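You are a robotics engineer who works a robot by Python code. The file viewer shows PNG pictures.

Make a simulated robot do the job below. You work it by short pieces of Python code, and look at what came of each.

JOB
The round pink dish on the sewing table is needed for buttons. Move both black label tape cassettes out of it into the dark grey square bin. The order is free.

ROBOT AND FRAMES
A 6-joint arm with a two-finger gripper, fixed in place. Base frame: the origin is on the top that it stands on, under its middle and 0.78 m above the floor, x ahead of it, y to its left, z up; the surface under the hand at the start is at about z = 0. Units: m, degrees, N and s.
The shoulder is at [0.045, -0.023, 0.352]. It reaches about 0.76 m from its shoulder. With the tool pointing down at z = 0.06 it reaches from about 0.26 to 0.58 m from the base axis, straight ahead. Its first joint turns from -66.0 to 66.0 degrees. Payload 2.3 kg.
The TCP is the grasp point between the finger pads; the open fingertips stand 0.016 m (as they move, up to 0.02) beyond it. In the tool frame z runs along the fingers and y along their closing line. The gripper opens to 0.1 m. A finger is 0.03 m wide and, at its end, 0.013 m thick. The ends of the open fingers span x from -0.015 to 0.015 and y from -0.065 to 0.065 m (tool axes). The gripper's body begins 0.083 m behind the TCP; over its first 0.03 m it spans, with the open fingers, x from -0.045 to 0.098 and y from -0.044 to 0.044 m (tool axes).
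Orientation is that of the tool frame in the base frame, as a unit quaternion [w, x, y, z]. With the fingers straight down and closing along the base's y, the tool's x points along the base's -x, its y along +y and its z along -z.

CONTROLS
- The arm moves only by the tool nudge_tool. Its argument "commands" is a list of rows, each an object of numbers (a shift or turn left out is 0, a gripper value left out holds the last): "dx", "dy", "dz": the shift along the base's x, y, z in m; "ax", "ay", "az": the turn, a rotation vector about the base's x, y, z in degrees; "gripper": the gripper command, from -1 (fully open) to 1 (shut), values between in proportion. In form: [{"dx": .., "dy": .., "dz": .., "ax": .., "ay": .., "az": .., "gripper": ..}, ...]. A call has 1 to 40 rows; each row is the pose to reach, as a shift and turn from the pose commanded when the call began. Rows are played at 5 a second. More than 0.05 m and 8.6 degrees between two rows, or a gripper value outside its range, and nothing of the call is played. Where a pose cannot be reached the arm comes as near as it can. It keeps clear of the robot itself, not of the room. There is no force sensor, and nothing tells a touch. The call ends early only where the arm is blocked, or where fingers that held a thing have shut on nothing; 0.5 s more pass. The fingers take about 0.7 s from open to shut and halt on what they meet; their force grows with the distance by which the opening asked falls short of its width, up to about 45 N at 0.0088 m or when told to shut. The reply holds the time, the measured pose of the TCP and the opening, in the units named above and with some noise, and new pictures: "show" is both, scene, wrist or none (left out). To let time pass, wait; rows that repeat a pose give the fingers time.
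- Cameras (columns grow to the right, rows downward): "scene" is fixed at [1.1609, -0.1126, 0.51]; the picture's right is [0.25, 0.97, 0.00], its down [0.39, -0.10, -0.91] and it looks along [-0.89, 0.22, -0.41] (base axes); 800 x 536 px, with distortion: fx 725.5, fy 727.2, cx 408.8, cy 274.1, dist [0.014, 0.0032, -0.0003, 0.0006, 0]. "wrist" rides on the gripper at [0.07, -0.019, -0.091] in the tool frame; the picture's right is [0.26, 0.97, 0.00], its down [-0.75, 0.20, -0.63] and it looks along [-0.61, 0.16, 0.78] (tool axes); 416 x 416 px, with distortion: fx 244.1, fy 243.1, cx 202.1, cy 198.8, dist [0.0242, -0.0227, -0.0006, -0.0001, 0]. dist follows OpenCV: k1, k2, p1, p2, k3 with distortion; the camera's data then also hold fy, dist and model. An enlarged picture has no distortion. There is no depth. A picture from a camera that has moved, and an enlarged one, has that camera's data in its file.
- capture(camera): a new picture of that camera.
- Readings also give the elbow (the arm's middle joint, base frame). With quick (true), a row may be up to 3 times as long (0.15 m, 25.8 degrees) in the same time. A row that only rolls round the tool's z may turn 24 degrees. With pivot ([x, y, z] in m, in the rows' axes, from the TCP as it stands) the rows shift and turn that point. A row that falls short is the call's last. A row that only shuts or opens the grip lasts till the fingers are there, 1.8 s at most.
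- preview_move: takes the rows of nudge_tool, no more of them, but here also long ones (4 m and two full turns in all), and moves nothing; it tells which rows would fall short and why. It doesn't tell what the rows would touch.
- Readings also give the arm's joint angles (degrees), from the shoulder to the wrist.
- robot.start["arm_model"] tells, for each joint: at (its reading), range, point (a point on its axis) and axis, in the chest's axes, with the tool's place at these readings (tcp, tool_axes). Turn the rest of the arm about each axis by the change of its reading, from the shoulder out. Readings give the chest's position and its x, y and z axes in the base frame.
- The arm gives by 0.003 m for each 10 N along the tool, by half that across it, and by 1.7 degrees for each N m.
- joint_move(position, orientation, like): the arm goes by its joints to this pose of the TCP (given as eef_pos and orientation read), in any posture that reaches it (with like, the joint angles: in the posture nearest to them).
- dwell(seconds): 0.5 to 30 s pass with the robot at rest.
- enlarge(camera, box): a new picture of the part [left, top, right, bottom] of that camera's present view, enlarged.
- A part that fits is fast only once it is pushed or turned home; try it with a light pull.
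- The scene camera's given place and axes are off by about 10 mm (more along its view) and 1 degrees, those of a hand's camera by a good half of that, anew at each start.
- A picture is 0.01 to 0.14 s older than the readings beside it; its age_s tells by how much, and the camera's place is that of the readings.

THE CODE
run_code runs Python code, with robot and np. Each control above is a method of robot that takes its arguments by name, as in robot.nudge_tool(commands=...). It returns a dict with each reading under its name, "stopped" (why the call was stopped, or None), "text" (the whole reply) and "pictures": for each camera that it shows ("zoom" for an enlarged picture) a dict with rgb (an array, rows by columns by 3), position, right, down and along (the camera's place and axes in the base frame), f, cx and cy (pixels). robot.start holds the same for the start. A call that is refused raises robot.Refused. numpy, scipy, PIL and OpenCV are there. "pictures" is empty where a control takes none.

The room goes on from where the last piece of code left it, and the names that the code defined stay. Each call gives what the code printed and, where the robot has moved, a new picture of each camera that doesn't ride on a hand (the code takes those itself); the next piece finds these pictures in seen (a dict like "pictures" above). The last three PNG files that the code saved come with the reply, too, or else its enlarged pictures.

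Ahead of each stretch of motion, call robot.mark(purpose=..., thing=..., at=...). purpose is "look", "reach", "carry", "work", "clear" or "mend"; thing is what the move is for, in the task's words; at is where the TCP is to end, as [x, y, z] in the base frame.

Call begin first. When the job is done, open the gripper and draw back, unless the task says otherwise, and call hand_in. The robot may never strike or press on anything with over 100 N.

Request:
begin()

```text
The code runs in /workdir/runs/start0.
t: 0.0
eef_pos: [0.2929, -0.1495, 0.3796]
orientation: [0.0, 0.0, 1.0, 0.0]
finger_gap: 0.0999
joint angles: [27.0, 2.7, 0.0, 106.5, 0.0, 70.8, -27.0]
elbow: [0.0798, -0.0405, 0.6456]
chest position: [0.0002, 0.0002, 0.3537]
chest axes: [[1.0, 0.0, 0.0], [0.0, 1.0, 0.0], [0.0, 0.0, 1.0]]
at 0 s; pictures: scene
```

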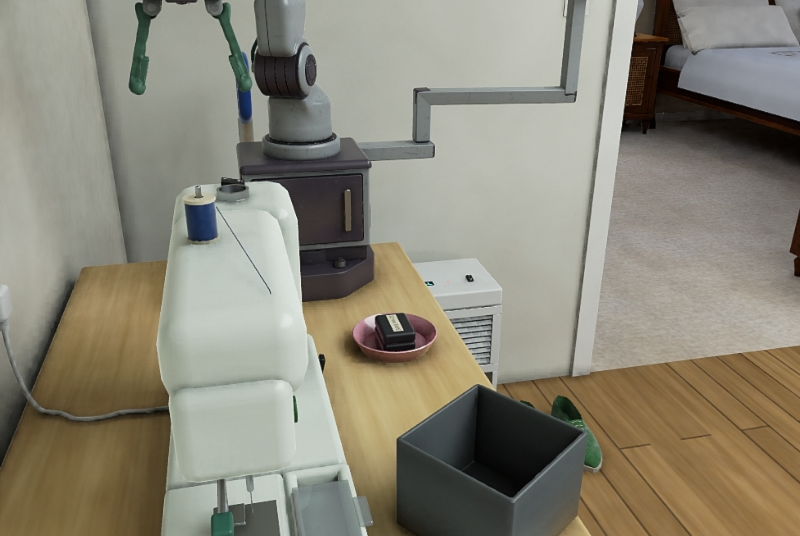

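```python
import json
from PIL import Image
print(robot.start['text'])
print(robot.start['arm_model'])
sc=robot.start['pictures']['scene']
print({k:v for k,v in sc.items() if k!='rgb'})
z=robot.enlarge(camera='scene',box=[335,290,455,380])
Image.fromarray(z['pictures']['zoom']['rgb']).save('z1.png')
z1=z['pictures']['zoom']
print({k:v for k,v in z1.items() if k!='rgb'}, z1['rgb'].shape)
z=robot.enlarge(camera='scene',box=[380,360,610,536])
z2=z['pictures']['zoom']
Image.fromarray(z['pictures']['zoom']['rgb']).save('z2.png')
w=robot.capture(camera='wrist')
w0=w['pictures']['wrist']
print({k:v for k,v in w0.items() if k!='rgb'})
Image.fromarray(w0['rgb']).resize((832,832),Image.LANCZOS).save('w.png')
```

```text
t: 0.0
eef_pos: [0.2929, -0.1495, 0.3796]
orientation: [0.0, 0.0, 1.0, 0.0]
finger_gap: 0.0999
joint angles: [27.0, 2.7, 0.0, 106.5, 0.0, 70.8, -27.0]
elbow: [0.0798, -0.0405, 0.6456]
chest position: [0.0002, 0.0002, 0.3537]
chest axes: [[1.0, 0.0, 0.0], [0.0, 1.0, 0.0], [0.0, 0.0, 1.0]]
{'at': [26.97, 2.7, 0.0, 106.49, 0.0, 70.82, -26.97], 'range': [[-64.0, 64.0], [-84.0, 118.0], [0.0, 0.0], [2.0, 147.0], [-164.0, 164.0], [-115.0, 115.0], [-172.0, 172.0]], 'point': [[0.0, 0.0, -0.112], [0.0446, -0.0227, 0.0], [0.0483, -0.0246, 0.089], [0.0802, -0.0408, 0.2955], [0.1533, -0.078, 0.2945], [0.2924, -0.1488, 0.2402], [0.2924, -0.1488, 0.1772]], 'axis': [[0.0, 0.0, -1.0], [0.4536, 0.8912, 0.0], [0.0, 0.0, 0.0], [0.4536, 0.8912, 0.0], [0.8417, -0.4284, -0.3286], [0.4536, 0.8912, 0.0], [0.0, 0.0, -1.0]], 'slides': [False, False, False, False, False, False, False], 'tcp': [0.2924, -0.1488, 0.0272], 'tool_axes': [[-1.0, 0.0001, 0.0], [0.0001, 1.0, 0.0], [0.0, 0.0, -1.0]]}
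{'position': array([ 1.1609, -0.1126,  0.51  ]), 'right': array([0.2454, 0.9694, 0.    ]), 'down': array([ 0.3943, -0.0998, -0.9136]), 'along': array([-0.8856,  0.2242, -0.4067]), 'f': 725.5, 'cx': 408.8, 'cy': 274.1, 'fy': 727.2, 'dist': array([ 0.014 ,  0.0032, -0.0003,  0.0006,  0.    ]), 'model': 'radial', 'age_s': 0.101}
{'position': array([ 1.1609, -0.1126,  0.51  ]), 'right': array([0.2454, 0.9694, 0.    ]), 'down': array([ 0.3943, -0.0998, -0.9136]), 'along': array([-0.8856,  0.2242, -0.4067]), 'f': 4346.1, 'cx': 482.6, 'cy': -95.1, 'age_s': 0.101} (538, 800, 3)
{'position': array([ 0.2223, -0.1675,  0.4709]), 'right': array([-0.258 ,  0.9661, -0.0015]), 'down': array([0.7504, 0.2014, 0.6296]), 'along': array([ 0.6086,  0.1614, -0.7769]), 'f': 244.1, 'cx': 202.1, 'cy': 198.8, 'fy': 243.1, 'dist': array([ 0.0242, -0.0227, -0.0006, -0.0001,  0.    ]), 'model': 'radial', 'age_s': 0.094}
at 0 s; pictures: z1.png, z2.png, w.png
```

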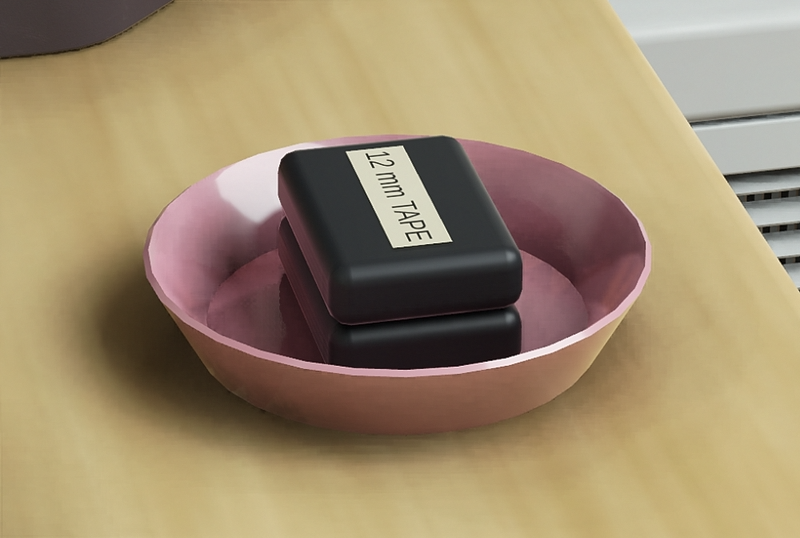

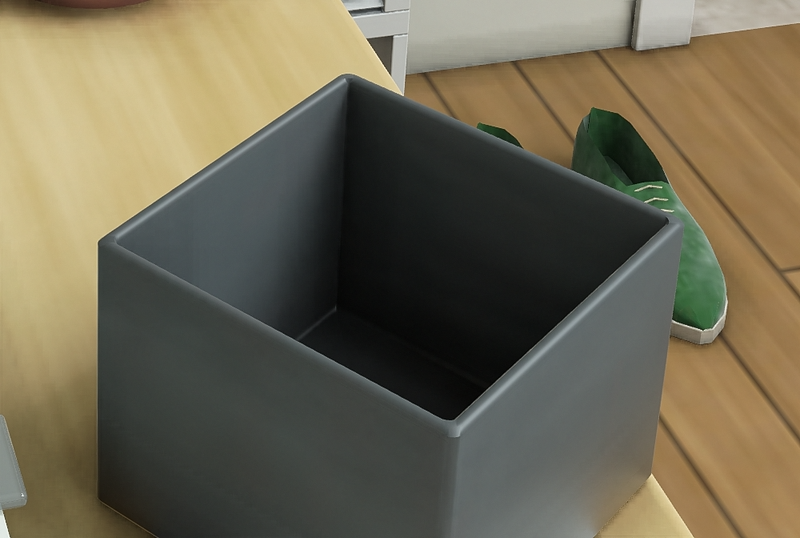

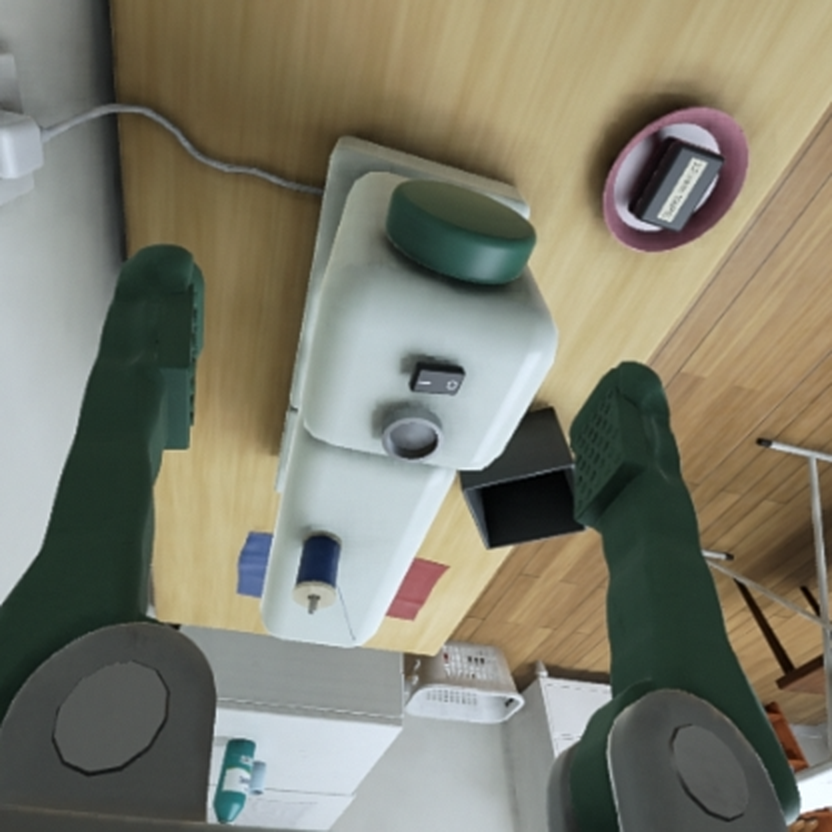

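```python
import cv2
def ray(p,u,v):
    if 'dist' in p:
        K=np.array([[p['f'],0,p['cx']],[0,p['fy'],p['cy']],[0,0,1.]])
        x,y=cv2.undistortPoints(np.array([[[u,v]]],float),K,np.array(p['dist']))[0,0]
    else:
        x,y=(u-p['cx'])/p['f'],(v-p['cy'])/p['f']
    d=np.array(p['along'])+x*np.array(p['right'])+y*np.array(p['down'])
    return np.array(p['position']),d/np.linalg.norm(d)
def onz(p,u,v,z):
    o,d=ray(p,u,v); return o+d*(z-o[2])/d[2]
def tri(*obs):
    A=np.zeros((3,3));b=np.zeros(3)
    rs=[ray(*o) for o in obs]
    for o,d in rs:
        M=np.eye(3)-np.outer(d,d);A+=M;b+=M@o
    X=np.linalg.solve(A,b)
    return X,[np.linalg.norm(np.cross(X-o,d)) for o,d in rs]
def proj(p,X):
    X=np.atleast_2d(X)-p['position']
    c=np.stack([X@p['right'],X@p['down'],X@p['along']],1)
    K=np.array([[p['f'],0,p['cx']],[0,p.get('fy',p['f']),p['cy']],[0,0,1.]])
    return cv2.projectPoints(c,np.zeros(3),np.zeros(3),K,np.array(p.get('dist',np.zeros(5)),float))[0][:,0]
np.set_printoptions(precision=4,suppress=True)
wz1=robot.enlarge(camera='wrist',box=[290,40,385,135])['pictures']['zoom']
wz2=robot.enlarge(camera='wrist',box=[215,190,310,285])['pictures']['zoom']
Image.fromarray(wz1['rgb']).save('a.png');Image.fromarray(wz2['rgb']).save('b.png')
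print(wz1['rgb'].shape)
for z in (0.09,0.1,0.11,0.12):
    print(z,[onz(z2,*q,z) for q in [(98,240),(347,73),(683,221),(455,436)]])
print('bottom',onz(z2,98,499,0),onz(z2,652,474,0))
for z in (0.03,0.04,0.05):
    print(z,[onz(z1,*q,z) for q in [(280,152),(453,135),(522,257),(328,277)]])
for z in (0.02,0.03):
    print(z,[onz(z1,*q,z) for q in [(143,258),(652,258),(400,376),(400,134)]])
print(onz(z1,400,435,0))
```

```text
(416, 416, 3)
0.09 [array([0.6123, 0.0142, 0.09  ]), array([0.5416, 0.1196, 0.09  ]), array([0.6477, 0.1933, 0.09  ]), array([0.7209, 0.0883, 0.09  ])]
0.1 [array([0.6254, 0.0112, 0.1   ]), array([0.5563, 0.1141, 0.1   ]), array([0.6599, 0.186 , 0.1   ]), array([0.7313, 0.0836, 0.1   ])]
0.11 [array([0.6384, 0.0081, 0.11  ]), array([0.5711, 0.1086, 0.11  ]), array([0.6721, 0.1787, 0.11  ]), array([0.7418, 0.0788, 0.11  ])]
0.12 [array([0.6515, 0.0051, 0.12  ]), array([0.5858, 0.103 , 0.12  ]), array([0.6843, 0.1714, 0.12  ]), array([0.7523, 0.074 , 0.12  ])]
bottom [0.6258 0.0104 0.    ] [0.6588 0.1865 0.    ]
0.03 [array([0.2456, 0.0688, 0.03  ]), array([0.247 , 0.1113, 0.03  ]), array([0.3107, 0.112 , 0.03  ]), array([0.3091, 0.0667, 0.03  ])]
0.04 [array([0.2646, 0.065 , 0.04  ]), array([0.2661, 0.1067, 0.04  ]), array([0.3284, 0.1073, 0.04  ]), array([0.3268, 0.063 , 0.04  ])]
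0.05 [array([0.2837, 0.0612, 0.05  ]), array([0.2851, 0.102 , 0.05  ]), array([0.3462, 0.1026, 0.05  ]), array([0.3446, 0.0593, 0.05  ])]
0.02 [array([0.2717, 0.0304, 0.02  ]), array([0.301 , 0.1461, 0.02  ]), array([0.3397, 0.0763, 0.02  ]), array([0.2242, 0.1034, 0.02  ])]
0.03 [array([0.2898, 0.0275, 0.03  ]), array([0.3185, 0.1408, 0.03  ]), array([0.3565, 0.0724, 0.03  ]), array([0.2434, 0.099 , 0.03  ])]
[0.3319 0.078  0.    ]
at 0 s; pictures: a.png, b.png
```

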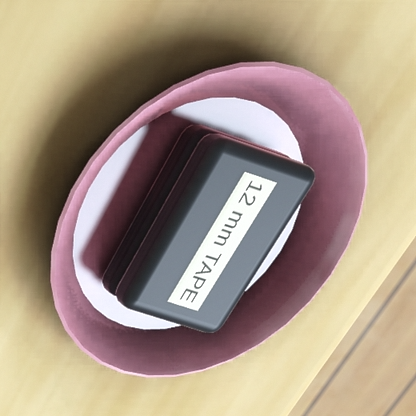

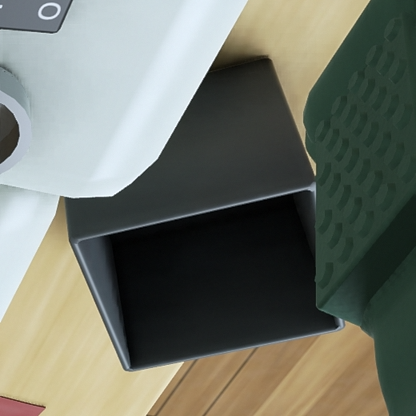

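```python
# label corners: scene zoom vs wrist zoom
prs=[((346,151),(245,171)),((403,146),(277,183)),((453,241),(198,311)),((393,248),(167,301))]
for a,b in prs: print(tri((z1,*a),(wz1,*b)))
prs=[((98,240),(70,240)),((347,73),(316,184)),((683,221),(344,328)),((455,436),(127,372))]
for a,b in prs: print(tri((z2,*a),(wz2,*b)), onz(wz2,*b,0.1))
print(onz(wz2,270,57,0))
# sewing machine
print('spool top',tri((sc,198,186),(w0,313/2,611/2)))
print('knob',tri((sc,232,187),(w0,412/2,437/2)))
print('switch',tri((sc,231,180),(w0,438/2,379/2)))
for q in [(341,137),(527,200)]: print(onz(w0,q[0]/2,q[1]/2,0.05),onz(w0,q[0]/2,q[1]/2,0.0))
for q in [(556,340),(490,465),(305,420)]: print(onz(w0,q[0]/2,q[1]/2,0.28))
big=robot.enlarge(camera='scene',box=[100,150,400,536])['pictures']['zoom']
Image.fromarray(big['rgb']).save('a.png')
g=robot.enlarge(camera='scene',box=[100,0,300,134])['pictures']['zoom']
Image.fromarray(g['rgb']).save('b.png')
```

```text
(array([0.258 , 0.0835, 0.0355]), [np.float64(0.0013375352724508602), np.float64(0.0013375352724508658)])
(array([0.2585, 0.0975, 0.0355]), [np.float64(0.0015504310005830886), np.float64(0.001550431000583123)])
(array([0.3085, 0.0972, 0.0358]), [np.float64(0.0012421113521714783), np.float64(0.0012421113521714564)])
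(array([0.3083, 0.0831, 0.0356]), [np.float64(0.0010800748228116277), np.float64(0.0010800748228116963)])
(array([0.6275, 0.0095, 0.1011]), [np.float64(0.0012497818122515208), np.float64(0.0012497818122515552)]) [0.6282 0.0087 0.1   ]
(array([0.5558, 0.1143, 0.0997]), [np.float64(1.7133759168872328e-05), np.float64(1.71337591688839e-05)]) [0.5555 0.1141 0.1   ]
(array([0.6601, 0.1858, 0.1001]), [np.float64(0.00012835092026812077), np.float64(0.0001283509202680777)]) [0.6601 0.1857 0.1   ]
(array([0.7328, 0.082 , 0.1008]), [np.float64(0.0010566410565541705), np.float64(0.0010566410565541662)]) [0.7333 0.0813 0.1   ]
[0.5559 0.1147 0.    ]
spool top (array([ 0.5181, -0.144 ,  0.3204]), [np.float64(0.0025372563658290727), np.float64(0.0025372563658290718)])
knob (array([ 0.397 , -0.1147,  0.2806]), [np.float64(0.0021483637913117695), np.float64(0.002148363791311795)])
switch (array([ 0.3581, -0.1135,  0.2774]), [np.float64(0.000680971652484477), np.float64(0.0006809716524844855)])
[ 0.3139 -0.1941  0.05  ] [ 0.3248 -0.1972  0.    ]
[ 0.3204 -0.0362  0.05  ] [ 0.3321 -0.0206  0.    ]
[ 0.3209 -0.0695  0.28  ]
[ 0.4069 -0.0682  0.28  ]
[ 0.3999 -0.174   0.28  ]
at 0 s; pictures: a.png, b.png
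```

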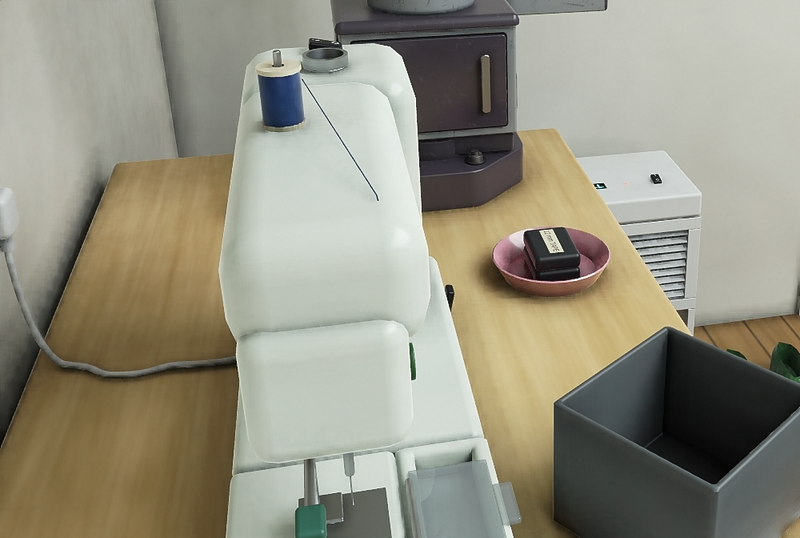

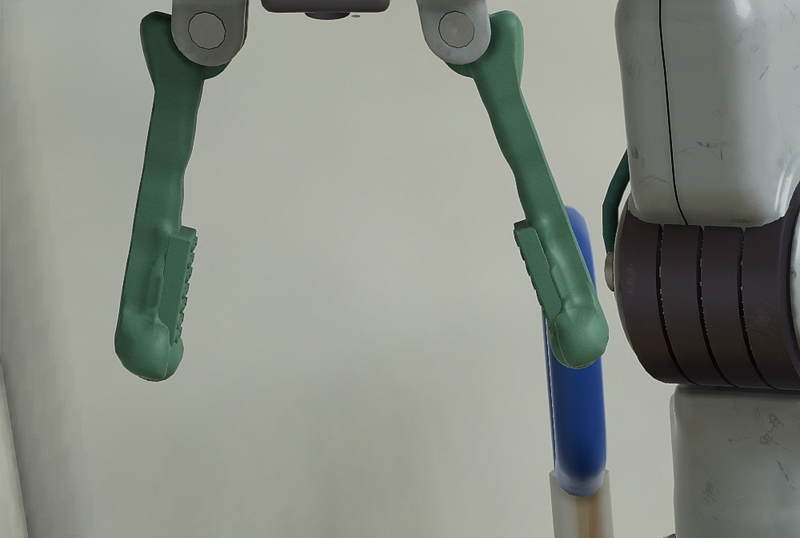

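```python
from scipy.spatial.transform import Rotation as Ro, Slerp
R0=Ro.from_quat([0,1,0,0])
def ori(yaw,tilt=0,az=0):
    # yaw about z from the start pose; tilt: fingers lean towards azimuth az
    a=np.radians(az); ax=np.array([np.sin(a),-np.cos(a),0])
    return Ro.from_rotvec(ax*np.radians(tilt))*Ro.from_euler('z',yaw,degrees=True)*R0
cmdP=np.array(robot.start['eef_pos'],float); cmdR=R0
def mkrows(poses):
    rows=[]
    for p,R,g in poses:
        d=np.array(p)-cmdP; rv=(R*cmdR.inv()).as_rotvec(degrees=True)
        r=dict(dx=d[0],dy=d[1],dz=d[2],ax=rv[0],ay=rv[1],az=rv[2])
        if g is not None: r['gripper']=g
        rows.append({k:float(v) for k,v in r.items()})
    return rows
pre=[([0.285,0.07,0.28],ori(85),None),([0.28,0.09,0.12],ori(179),None)]
for t in (0,8,12,15):
    r=robot.preview_move(commands=mkrows(pre+[([0.283,0.09,0.08],ori(179,t),None),([0.283,0.09,0.026],ori(179,t),None)]))
    print(t,r['text'])
for t in (20,24,28):
  for x in (0.635,0.65,0.665):
    r=robot.preview_move(commands=mkrows(pre+[([x-0.03,0.1,0.16],ori(172,t,-8),None),([x,0.098,0.035],ori(172,t,-8),None)]))
    print(t,x,r['text'])
```

```text
0 every row is in reach
8 every row is in reach
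12 every row is in reach
15 would fall short: row 3 (row 3: joint 3 at its end (1 is at the shoulder); short by 0.005 m and 2.0 degrees; another posture of the arm reaches the last pose)
20 0.635 every row is in reach
20 0.65 would fall short: row 4 (row 4: the arm is stretched; short by 0.016 m and 0.0 degrees; no clear posture reaches the last pose from here; it does with the tool turned by [17.0, -24.0, 7.0] degrees about the base axes)
20 0.665 would fall short: row 4 (row 4: the arm is stretched; short by 0.054 m and 0.0 degrees; no clear posture reaches the last pose from here; it does with the tool turned by [17.0, -24.0, 7.0] degrees about the base axes)
24 0.635 every row is in reach
24 0.65 every row is in reach
24 0.665 would fall short: row 4 (row 4: the arm is stretched; short by 0.02 m and 0.0 degrees; no clear posture reaches the last pose from here; it does with the tool turned by [16.0, -24.0, 9.0] degrees about the base axes)
28 0.635 every row is in reach
28 0.65 every row is in reach
28 0.665 every row is in reach
at 0 s; pictures: scene
```

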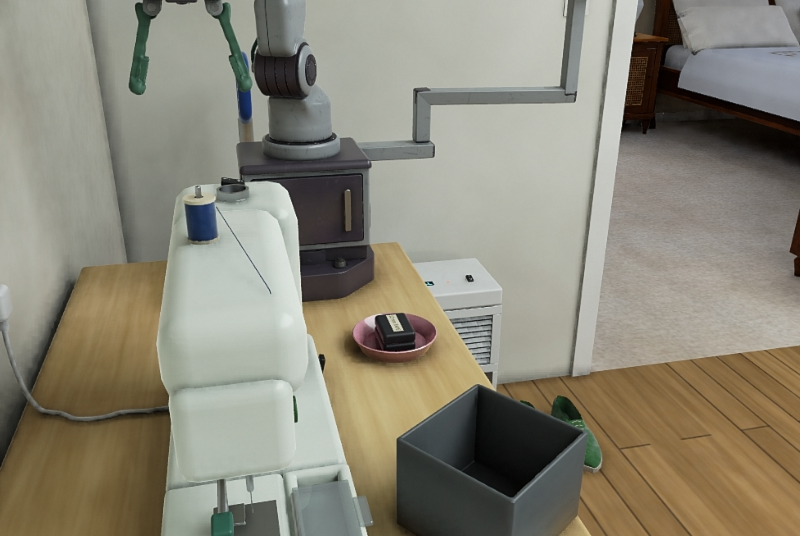

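```python
def bez(P,s):
    P=[np.array(p,float) for p in P]
    while len(P)>1: P=[a*(1-s)+b*s for a,b in zip(P[:-1],P[1:])]
    return P[0]
def ease(t,a=0.25):
    # trapezoid speed profile
    v=1/(1-a)
    if t<a: return v*t*t/(2*a)
    if t>1-a: return 1-v*(1-t)**2/(2*a)
    return v*(t-a/2)
def check(poses):
    pp,pr=cmdP,cmdR; m=[0,0]
    for p,R,g in poses:
        m[0]=max(m[0],np.linalg.norm(np.array(p)-pp)); m[1]=max(m[1],np.degrees((R*pr.inv()).magnitude())); pp,pr=np.array(p),R
    return m
def play(poses,show='wrist'):
    global cmdP,cmdR
    rows=mkrows(poses)
    pv=robot.preview_move(commands=rows)['text']; print(pv,check(poses))
    assert 'every row is in reach' in pv
    r=robot.nudge_tool(commands=rows,show=show)
    cmdP=np.array(poses[-1][0],float); cmdR=poses[-1][1]
    print(r['text'],'\nstopped:',r['stopped'],'cmd',cmdP)
    return r
def G(w): return 1-w/0.05
n=13
P=[cmdP.copy(),[0.285,0.06,0.39],[0.28,0.08,0.27]]
poses=[]
for i in range(1,n+1):
    s=ease(i/n); poses.append((bez(P,s),ori(80*s),G(0.1+(0.062-0.1)*s)))
robot.mark(purpose='reach',thing='upper black label tape cassette',at=[0.283,0.09,0.04])
r=play(poses)
w1=r['pictures']['wrist']; r1=r
g1=robot.enlarge(camera='scene',box=[250,0,550,220])['pictures']['zoom']
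Image.fromarray(g1['rgb']).save('a.png')
Image.fromarray(w1['rgb']).resize((832,832),Image.LANCZOS).save('w.png')
```

```text
every row is in reach [np.float64(0.03529759946119205), np.float64(8.205128205128213)]
t: 3.1
eef_pos: [0.2797, 0.0806, 0.2696]
orientation: [0.0, -0.643, 0.766, 0.002]
finger_gap: 0.0628
joint angles: [-16.0, 6.4, 0.0, 131.4, 0.1, 42.2, -64.1]
elbow: [0.1033, 0.029, 0.6444]
joints allow a turn about the tool's z of: [230.0, -110.0]
chest position: [0.0002, 0.0002, 0.3537]
chest axes: [[1.0, 0.0, 0.0], [0.0, 1.0, 0.0], [0.0, 0.0, 1.0]] 
stopped: None cmd [0.28 0.08 0.27]
at 3 s; pictures: scene, a.png, w.png
```

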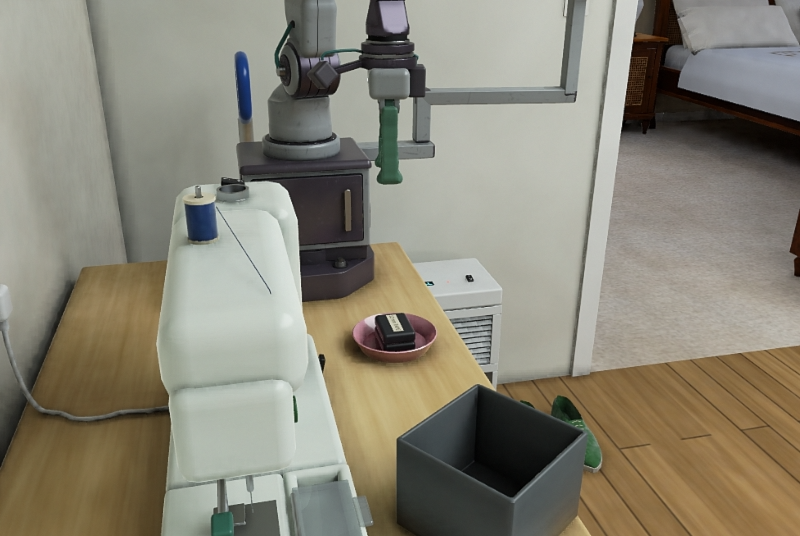

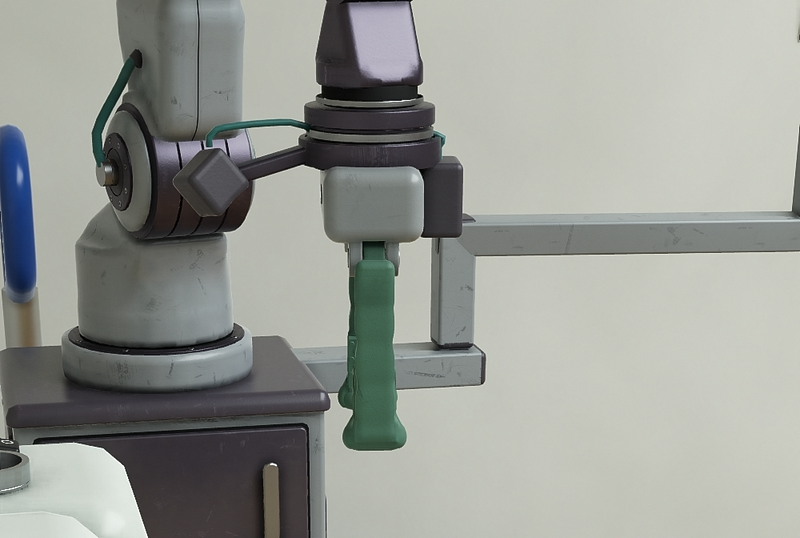

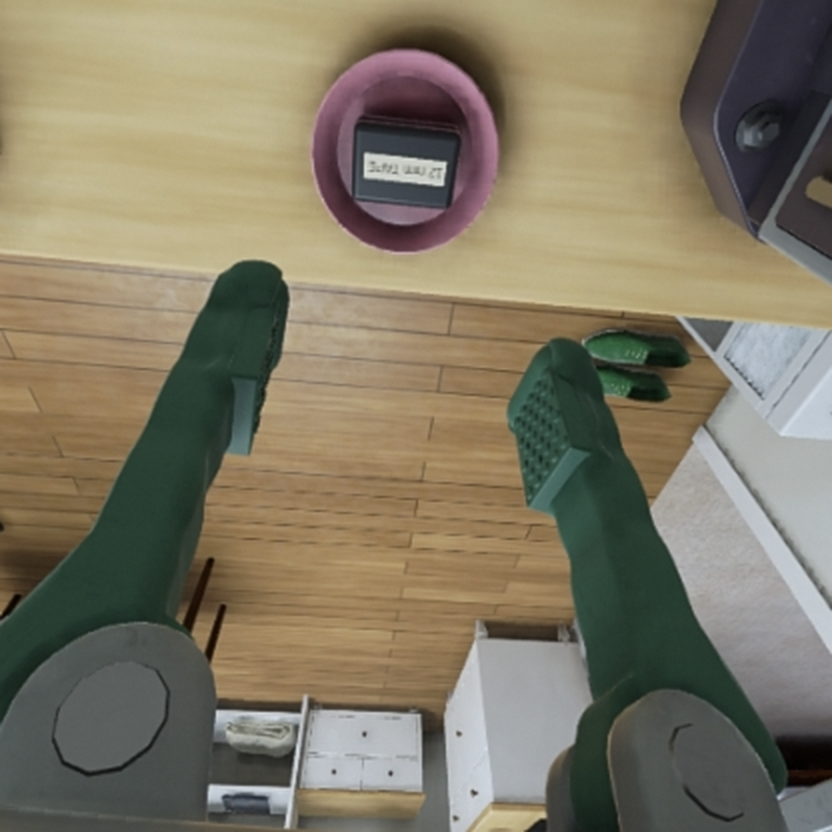

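```python
def onplane(p,u,v,p0,nrm):
    o,d=ray(p,u,v); return o+d*((np.array(p0)-o)@nrm)/(d@nrm)
T0=np.array(robot.start['eef_pos'])
pts={'pivL':(207,30),'pivR':(457,30),'heelL':(140,22),'heelR':(523,22),'h2L':(143,52),'h2R':(523,50),'h3L':(154,88),'h3R':(521,88),'midL':(133,205),'midR':(570,200),'tipoL':(114,345),'tipoR':(608,335),'tipL':(155,381),'tipR':(580,368),'padtL':(197,232),'padtR':(514,228),'padbL':(183,340),'padbR':(551,330)}
for k,q in pts.items(): print(k,R0.inv().apply(onplane(g,*q,T0,np.array([1.,0,0]))-T0))
for q in [(262,8),(390,8),(326,13)]: print('box',R0.inv().apply(onplane(g,*q,T0+[0.043,0,0],np.array([1.,0,0]))-T0))
T1=np.array(r1['eef_pos']);R1=ori(80)
ny=R1.apply([0,1,0])
for k,q,y in [('box',(463,236),-0.018),('boxtop',(463,158),-0.018),('palmL',(323,241),-0.042),('palmR',(423,241),-0.042),('tipL',(343,440),-0.04),('tipR',(407,440),-0.04),('tip',(375,451),-0.04),('fL',(356,265),-0.05),('fR',(395,265),-0.05),('cam',(205,217),-0.03)]:
    print(k,R1.inv().apply(onplane(g1,*q,T1+ny*y,ny)-T1))
wz3=robot.enlarge(camera='wrist',box=[145,18,260,133])['pictures']['zoom']
Image.fromarray(wz3['rgb']).resize((832,832),Image.LANCZOS).save('w.png')
```

```text
pivL [ 0.     -0.0268 -0.0742]
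pivR [ 0.      0.038  -0.0731]
heelL [ 0.     -0.0434 -0.0765]
heelR [ 0.      0.0557 -0.0749]
h2L [ 0.     -0.0438 -0.069 ]
h2R [ 0.      0.055  -0.0677]
h3L [ 0.     -0.0423 -0.0598]
h3R [ 0.      0.0535 -0.0578]
midL [ 0.     -0.052  -0.0299]
midR [ 0.      0.064  -0.0278]
tipoL [ 0.     -0.0624  0.0069]
tipoR [0.     0.0712 0.0096]
tipL [ 0.     -0.0531  0.0171]
tipR [0.     0.0626 0.0186]
padtL [ 0.     -0.0365 -0.0224]
padtR [ 0.      0.048  -0.0207]
padbL [ 0.     -0.0442  0.0063]
padbR [0.     0.0554 0.0076]
box [-0.043  -0.0096 -0.082 ]
box [-0.043   0.0218 -0.0816]
box [-0.043   0.0059 -0.0806]
box [-0.0481 -0.018  -0.079 ]
boxtop [-0.0478 -0.018  -0.1162]
palmL [ 0.0211 -0.042  -0.0819]
palmR [-0.0266 -0.042  -0.0813]
tipL [ 0.0133 -0.04    0.0169]
tipR [-0.0188 -0.04    0.0176]
tip [-0.0026 -0.04    0.023 ]
fL [ 0.0059 -0.05   -0.0719]
fR [-0.0127 -0.05   -0.0717]
cam [ 0.077  -0.03   -0.0918]
at 3 s; pictures: w.png
```

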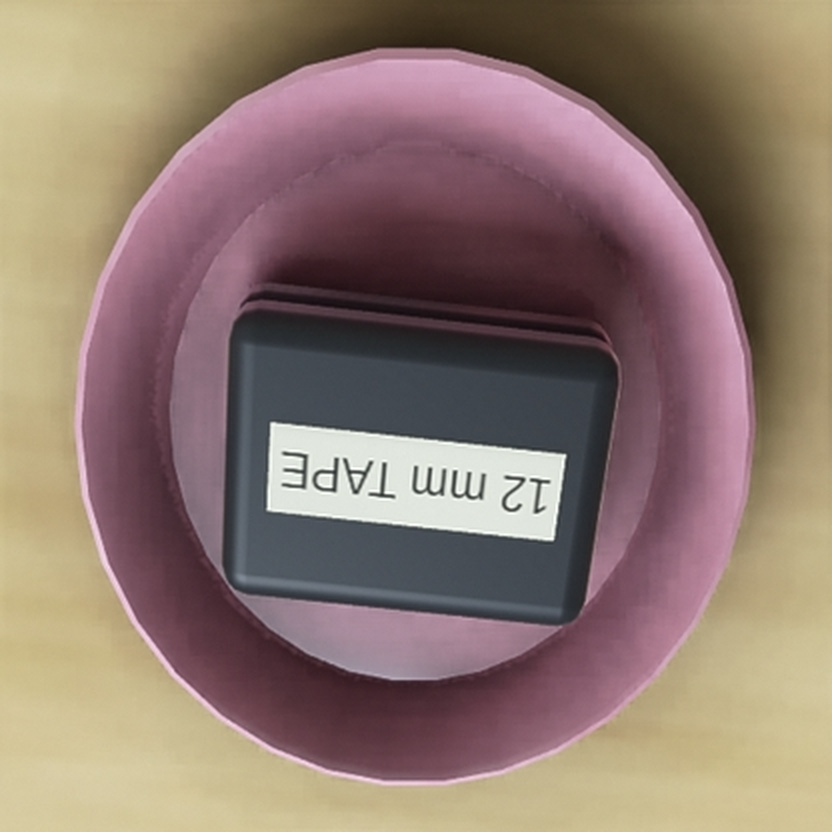

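```python
# order: (near-base,-y),(near-base,+y),(far,+y),(far,-y)
l3=[(566/2,454/2),(554/2,541/2),(267/2,510/2),(270/2,422/2)]
l1=[(245,171),(277,183),(198,311),(167,301)]
ls=[(346,151),(403,146),(453,241),(393,248)]
for a,b,c in zip(l3,l1,ls):
    print(tri((wz3,*a),(wz1,*b))[0],tri((wz3,*a),(z1,*c))[0],onz(wz3,*a,0.0356))
for q in [(420,305),(400,610),(226,455),(604,490)]: print('edge',onz(wz3,q[0]/2,q[1]/2,0.031))
def circ(P):
    P=np.array(P)[:,:2];A=np.c_[2*P,np.ones(len(P))];s=np.linalg.lstsq(A,(P**2).sum(1),rcond=None)[0]
    return s[:2],np.sqrt(s[2]+s[0]**2+s[1]**2)
rim3=[(420,48),(76,420),(754,420),(420,785),(178,152),(660,155),(180,690),(660,680)]
rims=[(143,258),(652,258),(400,376),(190,184),(600,184),(200,335),(600,332)]
for z in (0.018,0.022,0.026): print(z,circ([onz(wz3,u/2,v/2,z) for u,v in rim3]),circ([onz(z1,u,v,z) for u,v in rims]))
print('floor',circ([onz(wz3,u/2,v/2,0.004) for u,v in [(420,143),(169,420),(662,420),(410,681),(240,603),(590,603)]]))
```

```text
[0.2559 0.0792 0.0468] [0.2533 0.0833 0.0323] [0.2536 0.0824 0.0356]
[0.2562 0.0924 0.0482] [0.2533 0.0975 0.0319] [0.2537 0.0965 0.0356]
[0.3046 0.0917 0.0484] [0.3039 0.097  0.0325] [0.3037 0.0958 0.0356]
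[0.3047 0.0788 0.0462] [0.3039 0.0829 0.0325] [0.3037 0.0819 0.0356]
edge [0.2802 0.0632 0.031 ]
edge [0.2794 0.112  0.031 ]
edge [0.3113 0.0888 0.031 ]
edge [0.2458 0.0886 0.031 ]
0.018 (array([0.2784, 0.0902]), np.float64(0.060593088907328736)) (array([0.2786, 0.0899]), np.float64(0.06005718304005702))
0.022 (array([0.2785, 0.0892]), np.float64(0.05988294429663785)) (array([0.2858, 0.0882]), np.float64(0.059568913259242844))
0.026 (array([0.2786, 0.0883]), np.float64(0.05917279968594472)) (array([0.293 , 0.0866]), np.float64(0.05908064347842886))
floor (array([0.2786, 0.089 ]), np.float64(0.04538724275913048))
at 3 s; pictures: none, as the robot has not moved
```

```python
from scipy.optimize import minimize, differential_evolution
def boxpts(x,y,z,d=0.004):
    ax=[np.linspace(a,b,max(2,int(abs(b-a)/d)+1)) for a,b in (x,y,z)]
    Gd=np.stack(np.meshgrid(*ax,indexing='ij'),-1)
    m=np.zeros(Gd.shape[:3],int); m[[0,-1]]+=1; m[:,[0,-1]]+=1; m[:,:,[0,-1]]+=1
    return Gd[m>=2]
def finger(w):
    prof=np.array([(0.0495,-0.079),(0.0495,-0.069),(0.048,-0.060),(0.058,-0.030),(0.064,-0.005),(0.0668,0.007),(0.058,0.017)])
    hw=np.array([0.01,0.01,0.01,0.011,0.012,0.016,0.014])
    dl=(0.1-w)/2/0.088; c,s=np.cos(dl),np.sin(dl); q=prof-[0.0324,-0.075]
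    q=np.c_[q[:,0]*c-q[:,1]*s,q[:,0]*s+q[:,1]*c]+[0.0324,-0.075]
    t=np.linspace(0,len(q)-1,30); I=np.arange(len(q))
    y,z,h=[np.interp(t,I,v) for v in (q[:,0],q[:,1],hw)]
    return np.vstack([np.c_[sx*h,sy*y,z] for sx in(-1,1) for sy in(-1,1)])
th=np.linspace(0,2*np.pi,30)
body=np.vstack([boxpts((-0.045,-0.02),(-0.016,0.016),(-0.121,-0.083)),boxpts((-0.023,0.023),(-0.043,0.043),(-0.12,-0.084)),boxpts((0.058,0.098),(-0.04,0.0),(-0.128,-0.092)),np.c_[0.036*np.cos(th),0.036*np.sin(th),th*0-0.12]])
bc=np.array([(0.6265,0.0103),(0.556,0.1142),(0.660,0.1859),(0.732,0.0828)])
BC=bc.mean(0); BA=np.radians(34.6); print(BC)
def wallclear(W):
    q=W[:,:2]-BC; c,s=np.cos(BA),np.sin(BA)
    m=np.maximum(abs(q[:,0]*c+q[:,1]*s),abs(-q[:,0]*s+q[:,1]*c))
    dh=abs(m-0.061)-0.0025; dv=W[:,2]-0.10
    return np.where((dh>0)&(dv>0),np.hypot(dh,dv),np.maximum(dh,dv)).min()
def wristd(p,R):
    w=np.array(p)-R.apply([0,0,0.213]); return np.hypot(np.hypot(w[0],w[1])-0.05,w[2]-0.3535)
def cass(gt,dz=0.013,dx=0):
    c=boxpts((-0.033,0.033),(-0.024,0.024),(-0.008,0.008),0.008)+[dx,0,-dz]
    return ori(180,gt).inv().apply(c)
hand=np.vstack([body,finger(0.06)])
for gt in (0,10):
  cs=cass(gt); allp=np.vstack([hand,cs])
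  for z in (0.03,0.036,0.042,0.048):
    def f(v):
        p=np.array([v[0],v[1],z]);R=ori(*v[2:])
        return -wallclear(R.apply(allp)+p)+5*max(0,wristd(p,R)-0.537)
    o=differential_evolution(f,[(0.6,0.68),(0.07,0.13),(110,188),(10,35),(-50,50)],seed=1,maxiter=60,tol=1e-4,polish=False)
    v=o.x;W=ori(*v[2:]).apply(cs)+[v[0],v[1],z]
    print(gt,z,v,round(-o.fun,4),'low',W[:,2].min().round(4),'com',W.mean(0))
```

```text
[0.6436 0.0983]
0 0.03 [  0.6045   0.0988 125.2852  15.2822 -34.87  ] 0.003 low -0.0006 com [0.6073 0.0969 0.0175]
0 0.036 [  0.6067   0.095  125.2724  13.2856 -27.1747] 0.0029 low 0.0063 com [0.6094 0.0936 0.0233]
0 0.042 [  0.6051   0.0988 125.1105  20.6814 -47.021 ] 0.0034 low 0.0096 com [0.6083 0.0954 0.0298]
0 0.048 [  0.6193   0.078  125.3828  28.7432 -48.4106] 0.0033 low 0.0126 com [0.6235 0.0734 0.0366]
10 0.03 [  0.606    0.0969 124.5194  20.1507 -43.981 ] 0.003 low 0.0021 com [0.6079 0.0956 0.0172]
10 0.036 [  0.607    0.0957 124.6921  21.5137 -45.5226] 0.0032 low 0.0075 com [0.6091 0.0941 0.0233]
10 0.042 [  0.6447   0.0983 184.1232  21.6229  17.583 ] 0.0023 low 0.0131 com [0.6471 0.0996 0.0293]
10 0.048 [  0.6461   0.1008 187.939   22.0579  21.1388] 0.0084 low 0.0189 com [0.6485 0.1023 0.0353]
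at 3 s; pictures: none, as the robot has not moved
```

```python
def wallclear(W,arg=False):
    q=W[:,:2]-BC; c,s=np.cos(BA),np.sin(BA)
    m=np.maximum(abs(q[:,0]*c+q[:,1]*s),abs(-q[:,0]*s+q[:,1]*c))
    dh=0.0585-m; dv=W[:,2]-0.10
    d=np.where((dh>0)&(dv>0),np.hypot(dh,dv),np.maximum(dh,dv))
    return d.argmin() if arg else d.min()
print([onz(z2,*q,0.1) for q in [(116,240),(349,82),(667,222),(452,420)]])
for gt in (0,10):
  cs=cass(gt); allp=np.vstack([hand,cs])
  for z in (0.03,0.036,0.042,0.048):
   for yr in [(110,150),(150,200),(200,240)]:
    def f(v):
        p=np.array([v[0],v[1],z]);R=ori(*v[2:])
        return -wallclear(R.apply(allp)+p)+5*max(0,wristd(p,R)-0.538)
    o=differential_evolution(f,[(0.6,0.69),(0.06,0.14),yr,(10,40),(-60,60)],seed=1,maxiter=70,tol=1e-4,polish=False)
    v=o.x;R=ori(*v[2:]);W=R.apply(cs)+[v[0],v[1],z]
    print(gt,z,v,round(-o.fun,4),'low',W[:,2].min().round(4),'com',W.mean(0))
```

```text
[array([0.6267, 0.0164, 0.1   ]), array([0.5618, 0.1129, 0.1   ]), array([0.6592, 0.1811, 0.1   ]), array([0.7253, 0.0851, 0.1   ])]
0 0.03 [  0.6372   0.1288 124.0156  21.3552  18.2669] -0.0028 low -0.0012 com [0.6417 0.1303 0.0179]
0 0.03 [  0.6239   0.0905 199.9838  15.4158  18.6916] -0.0021 low 0.0008 com [0.6272 0.0916 0.0175]
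0 0.03 [  0.618    0.0862 214.8895  13.5586  19.4929] -0.0005 low 0.0006 com [0.6209 0.0873 0.0174]
0 0.036 [  0.6398   0.1229 126.3394  21.5641   0.702 ] -0.0012 low 0.0022 com [0.6445 0.123  0.0239]
0 0.036 [  0.6305   0.09   199.998   16.9371  17.8015] 0.0021 low 0.006 com [0.6341 0.0912 0.0236]
0 0.036 [  0.6226   0.0869 214.699   15.0267  25.7341] 0.004 low 0.0063 com [0.6256 0.0884 0.0234]
0 0.042 [  0.635    0.1253 124.5583  23.0302 -17.3582] 0.0006 low 0.0067 com [0.6399 0.1238 0.03  ]
0 0.042 [  0.6357   0.0911 199.9209  18.4037  20.6466] 0.0064 low 0.0116 com [0.6395 0.0926 0.0297]
0 0.042 [  0.6283   0.0859 215.0284  16.1961  23.5454] 0.0085 low 0.0115 com [0.6317 0.0873 0.0295]
0 0.048 [  0.6363   0.1223 127.1496  25.8581 -25.4046] 0.0019 low 0.0115 com [0.6415 0.1199 0.0363]
0 0.048 [  0.6406   0.0967 199.9925  20.9135  28.4052] 0.0087 low 0.0155 com [0.6446 0.099  0.0359]
0 0.048 [  0.6291   0.0883 214.5881  18.6703  34.3827] 0.0111 low 0.0175 com [0.6325 0.0907 0.0357]
10 0.03 [  0.6383   0.1273 123.1431  21.5385  17.3861] -0.0029 low -0.0002 com [0.6416 0.1306 0.0179]
10 0.03 [  0.6619   0.0977 171.4195  28.9562  -6.8226] -0.0031 low -0.0009 com [0.6661 0.0973 0.0177]
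10 0.03 [  0.6198   0.0862 214.901   13.8331  14.5314] -0.0008 low 0.0054 com [0.621  0.0856 0.0171]
10 0.036 [  0.6399   0.1227 126.5405  21.5509   1.4436] -0.0013 low 0.0072 com [0.6434 0.1247 0.0236]
10 0.036 [  0.6305   0.0901 199.9885  16.9694  18.036 ] 0.0021 low 0.0109 com [0.6321 0.0905 0.0231]
10 0.036 [  0.6248   0.0861 215.0475  15.2399  20.3012] 0.0036 low 0.0108 com [0.6262 0.086  0.0231]
10 0.042 [  0.6361   0.1238 124.0435  23.1953 -17.085 ] 0.0005 low 0.0112 com [0.6398 0.1241 0.0295]
10 0.042 [  0.6357   0.0912 199.9848  18.4245  20.9433] 0.0064 low 0.0163 com [0.6375 0.0919 0.0291]
10 0.042 [  0.6297   0.0865 215.0712  16.5371  22.2901] 0.0081 low 0.0161 com [0.6313 0.0866 0.0291]
10 0.048 [  0.6365   0.122  127.0101  25.8796 -25.4236] 0.0019 low 0.0157 com [0.6404 0.1213 0.0356]
10 0.048 [  0.6406   0.0968 199.9187  20.9811  28.6515] 0.0086 low 0.0199 com [0.6426 0.0983 0.0352]
10 0.048 [  0.6316   0.09   214.5921  19.4987  34.4565] 0.0111 low 0.0218 com [0.6333 0.0912 0.0352]
at 3 s; pictures: none, as the robot has not moved
```

```python
def j7(p,R):
    t=R.apply([0,0,1.]); w=np.array(p)-0.213*t
    r=np.hypot(w[0],w[1]); e=np.array([w[0]/r,w[1]/r,0]); dr,dz=r-0.05,w[2]-0.3535; D=min(np.hypot(dr,dz),0.5425)
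    b=np.arccos((0.2444**2+D*D-0.2982**2)/(2*0.2444*D)); el=np.arctan2(dz,dr)-b-np.radians(6.1)
    f=e*np.cos(el)+np.array([0,0,np.sin(el)]); a=np.cross(f,t);a/=np.linalg.norm(a); y=R.apply([0,1.,0])
    return np.degrees(np.arctan2(np.cross(a,y)@t,a@y))
print(j7(cmdP,cmdR))
for gt,dx in ((0,-0.012),(-6,-0.012),(10,0)):
  cs=cass(gt,0.012,dx); allp=np.vstack([hand,cs])
  for z in (0.042,0.045,0.048):
    def f(v):
        p=np.array([v[0],v[1],z]);R=ori(*v[2:]); j=j7(p,R); j=j-360 if j>0 else j
        return -wallclear(R.apply(allp)+p)+5*max(0,wristd(p,R)-0.537)+0.01*max(0,-169-j)
    o=differential_evolution(f,[(0.6,0.69),(0.06,0.14),(150,200),(10,40),(-60,60)],seed=1,maxiter=90,tol=1e-4,polish=False)
    v=o.x;R=ori(*v[2:]);p=np.array([v[0],v[1],z]);W=R.apply(cs)+p
    print(gt,z,v,round(-o.fun,4),'low',W[:,2].min().round(4),'com',W.mean(0),round(j7(p,R),1),[round(wallclear(R.apply(q)+p),4) for q in (body,finger(0.06),cs)])
f1=robot.enlarge(camera='wrist',box=[235,160,335,260])['pictures']['zoom']
Image.fromarray(f1['rgb']).resize((832,832),Image.LANCZOS).save('w.png')
f2=robot.enlarge(camera='wrist',box=[75,125,180,230])['pictures']['zoom']
Image.fromarray(f2['rgb']).resize((832,832),Image.LANCZOS).save('a.png')
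```

```text
-64.05460409907714
0 0.042 [  0.6442   0.0937 181.8859  21.203   -0.7443] 0.0031 low 0.0067 com [0.6373 0.0932 0.0265] -169.0 [np.float64(0.0031), np.float64(0.0031), np.float64(0.0091)]
0 0.045 [  0.6468   0.0965 180.3906  21.7492   3.0446] 0.0052 low 0.0094 com [0.6401 0.0967 0.0294] -169.0 [np.float64(0.0052), np.float64(0.0052), np.float64(0.0135)]
0 0.048 [  0.6488   0.0998 178.8279  22.2171   6.6976] 0.0072 low 0.0114 com [0.6422 0.1007 0.0324] -169.0 [np.float64(0.0072), np.float64(0.0072), np.float64(0.0166)]
-6 0.042 [  0.6441   0.0934 181.9877  21.2019  -0.9944] 0.003 low 0.0032 com [0.6389 0.093  0.0258] -169.0 [np.float64(0.003), np.float64(0.0031), np.float64(0.0108)]
-6 0.045 [  0.6468   0.0965 180.4066  21.7551   3.0153] 0.0052 low 0.006 com [0.6418 0.0967 0.0288] -169.0 [np.float64(0.0052), np.float64(0.0052), np.float64(0.0154)]
-6 0.048 [  0.6488   0.0998 178.8254  22.2156   6.7289] 0.0072 low 0.008 com [0.6439 0.1007 0.0318] -169.0 [np.float64(0.0072), np.float64(0.0072), np.float64(0.0165)]
10 0.042 [  0.6442   0.094  181.7497  21.2064  -0.3822] 0.003 low 0.0157 com [0.6465 0.0939 0.0302] -169.0 [np.float64(0.0031), np.float64(0.003), np.float64(0.0146)]
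10 0.045 [  0.6469   0.0965 180.3829  21.7606   3.0803] 0.0051 low 0.0183 com [0.6493 0.0968 0.0333] -169.0 [np.float64(0.0051), np.float64(0.0051), np.float64(0.0131)]
10 0.048 [  0.6488   0.0998 178.8453  22.2177   6.7139] 0.0072 low 0.0204 com [0.6513 0.1004 0.0363] -169.0 [np.float64(0.0072), np.float64(0.0072), np.float64(0.0094)]
at 3 s; pictures: w.png, a.png
```

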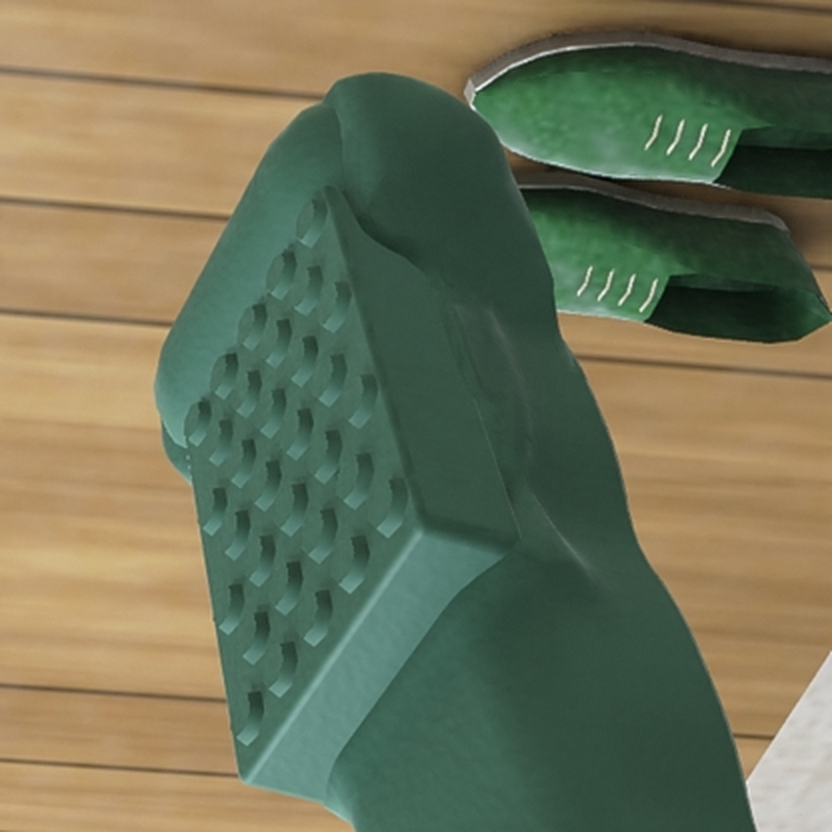

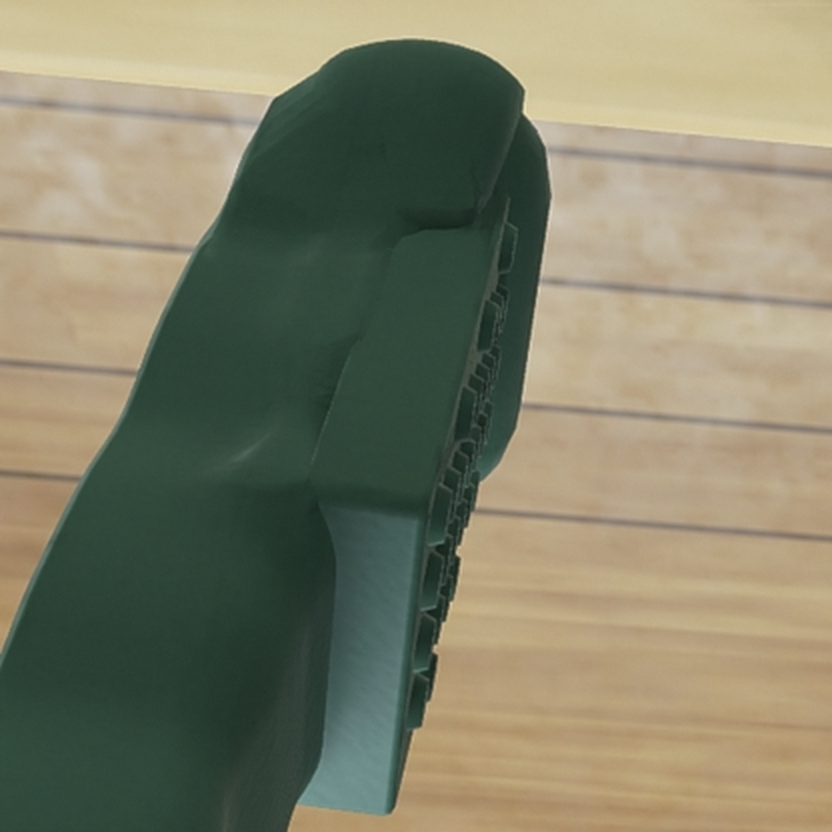

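```python
n=15
P=[cmdP.copy(),[0.286,0.0895,0.2],[0.288,0.0895,0.085]]
poses=[]
for i in range(1,n+1):
    s=ease(i/n,0.2); poses.append((bez(P,s),ori(80+99.3*s),None))
robot.mark(purpose='reach',thing='upper black label tape cassette',at=[0.288,0.0895,0.038])
r=play(poses); r2=r
w2=r['pictures']['wrist']
g2=robot.enlarge(camera='scene',box=[250,170,550,380])['pictures']['zoom']
Image.fromarray(g2['rgb']).save('a.png')
Image.fromarray(w2['rgb']).resize((832,832),Image.LANCZOS).save('w.png')
c=proj(w2,[0.28,0.0895,0.035])[0];print(c)
wz4=robot.enlarge(camera='wrist',box=[int(c[0]-70),int(c[1]-70),int(c[0]+70),int(c[1]+70)])['pictures']['zoom']
Image.fromarray(wz4['rgb']).resize((832,832),Image.LANCZOS).save('b.png')
```

```text
every row is in reach [np.float64(0.01792412097298838), np.float64(8.27500000000005)]
t: 6.5
eef_pos: [0.288, 0.0901, 0.0836]
orientation: [-0.002, 1.0, -0.007, -0.001]
finger_gap: 0.0628
joint angles: [-17.3, 45.7, 0.0, 135.4, -8.2, -1.1, -153.7]
elbow: [0.2712, 0.0837, 0.5438]
joints allow a turn about the tool's z of: [360.0, -50.0]
chest position: [0.0002, 0.0002, 0.3537]
chest axes: [[1.0, 0.0, 0.0], [0.0, 1.0, 0.0], [0.0, 0.0, 1.0]] 
stopped: None cmd [0.288  0.0895 0.085 ]
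[201.1701 157.1319]
at 6 s; pictures: scene, a.png, w.png, b.png
```

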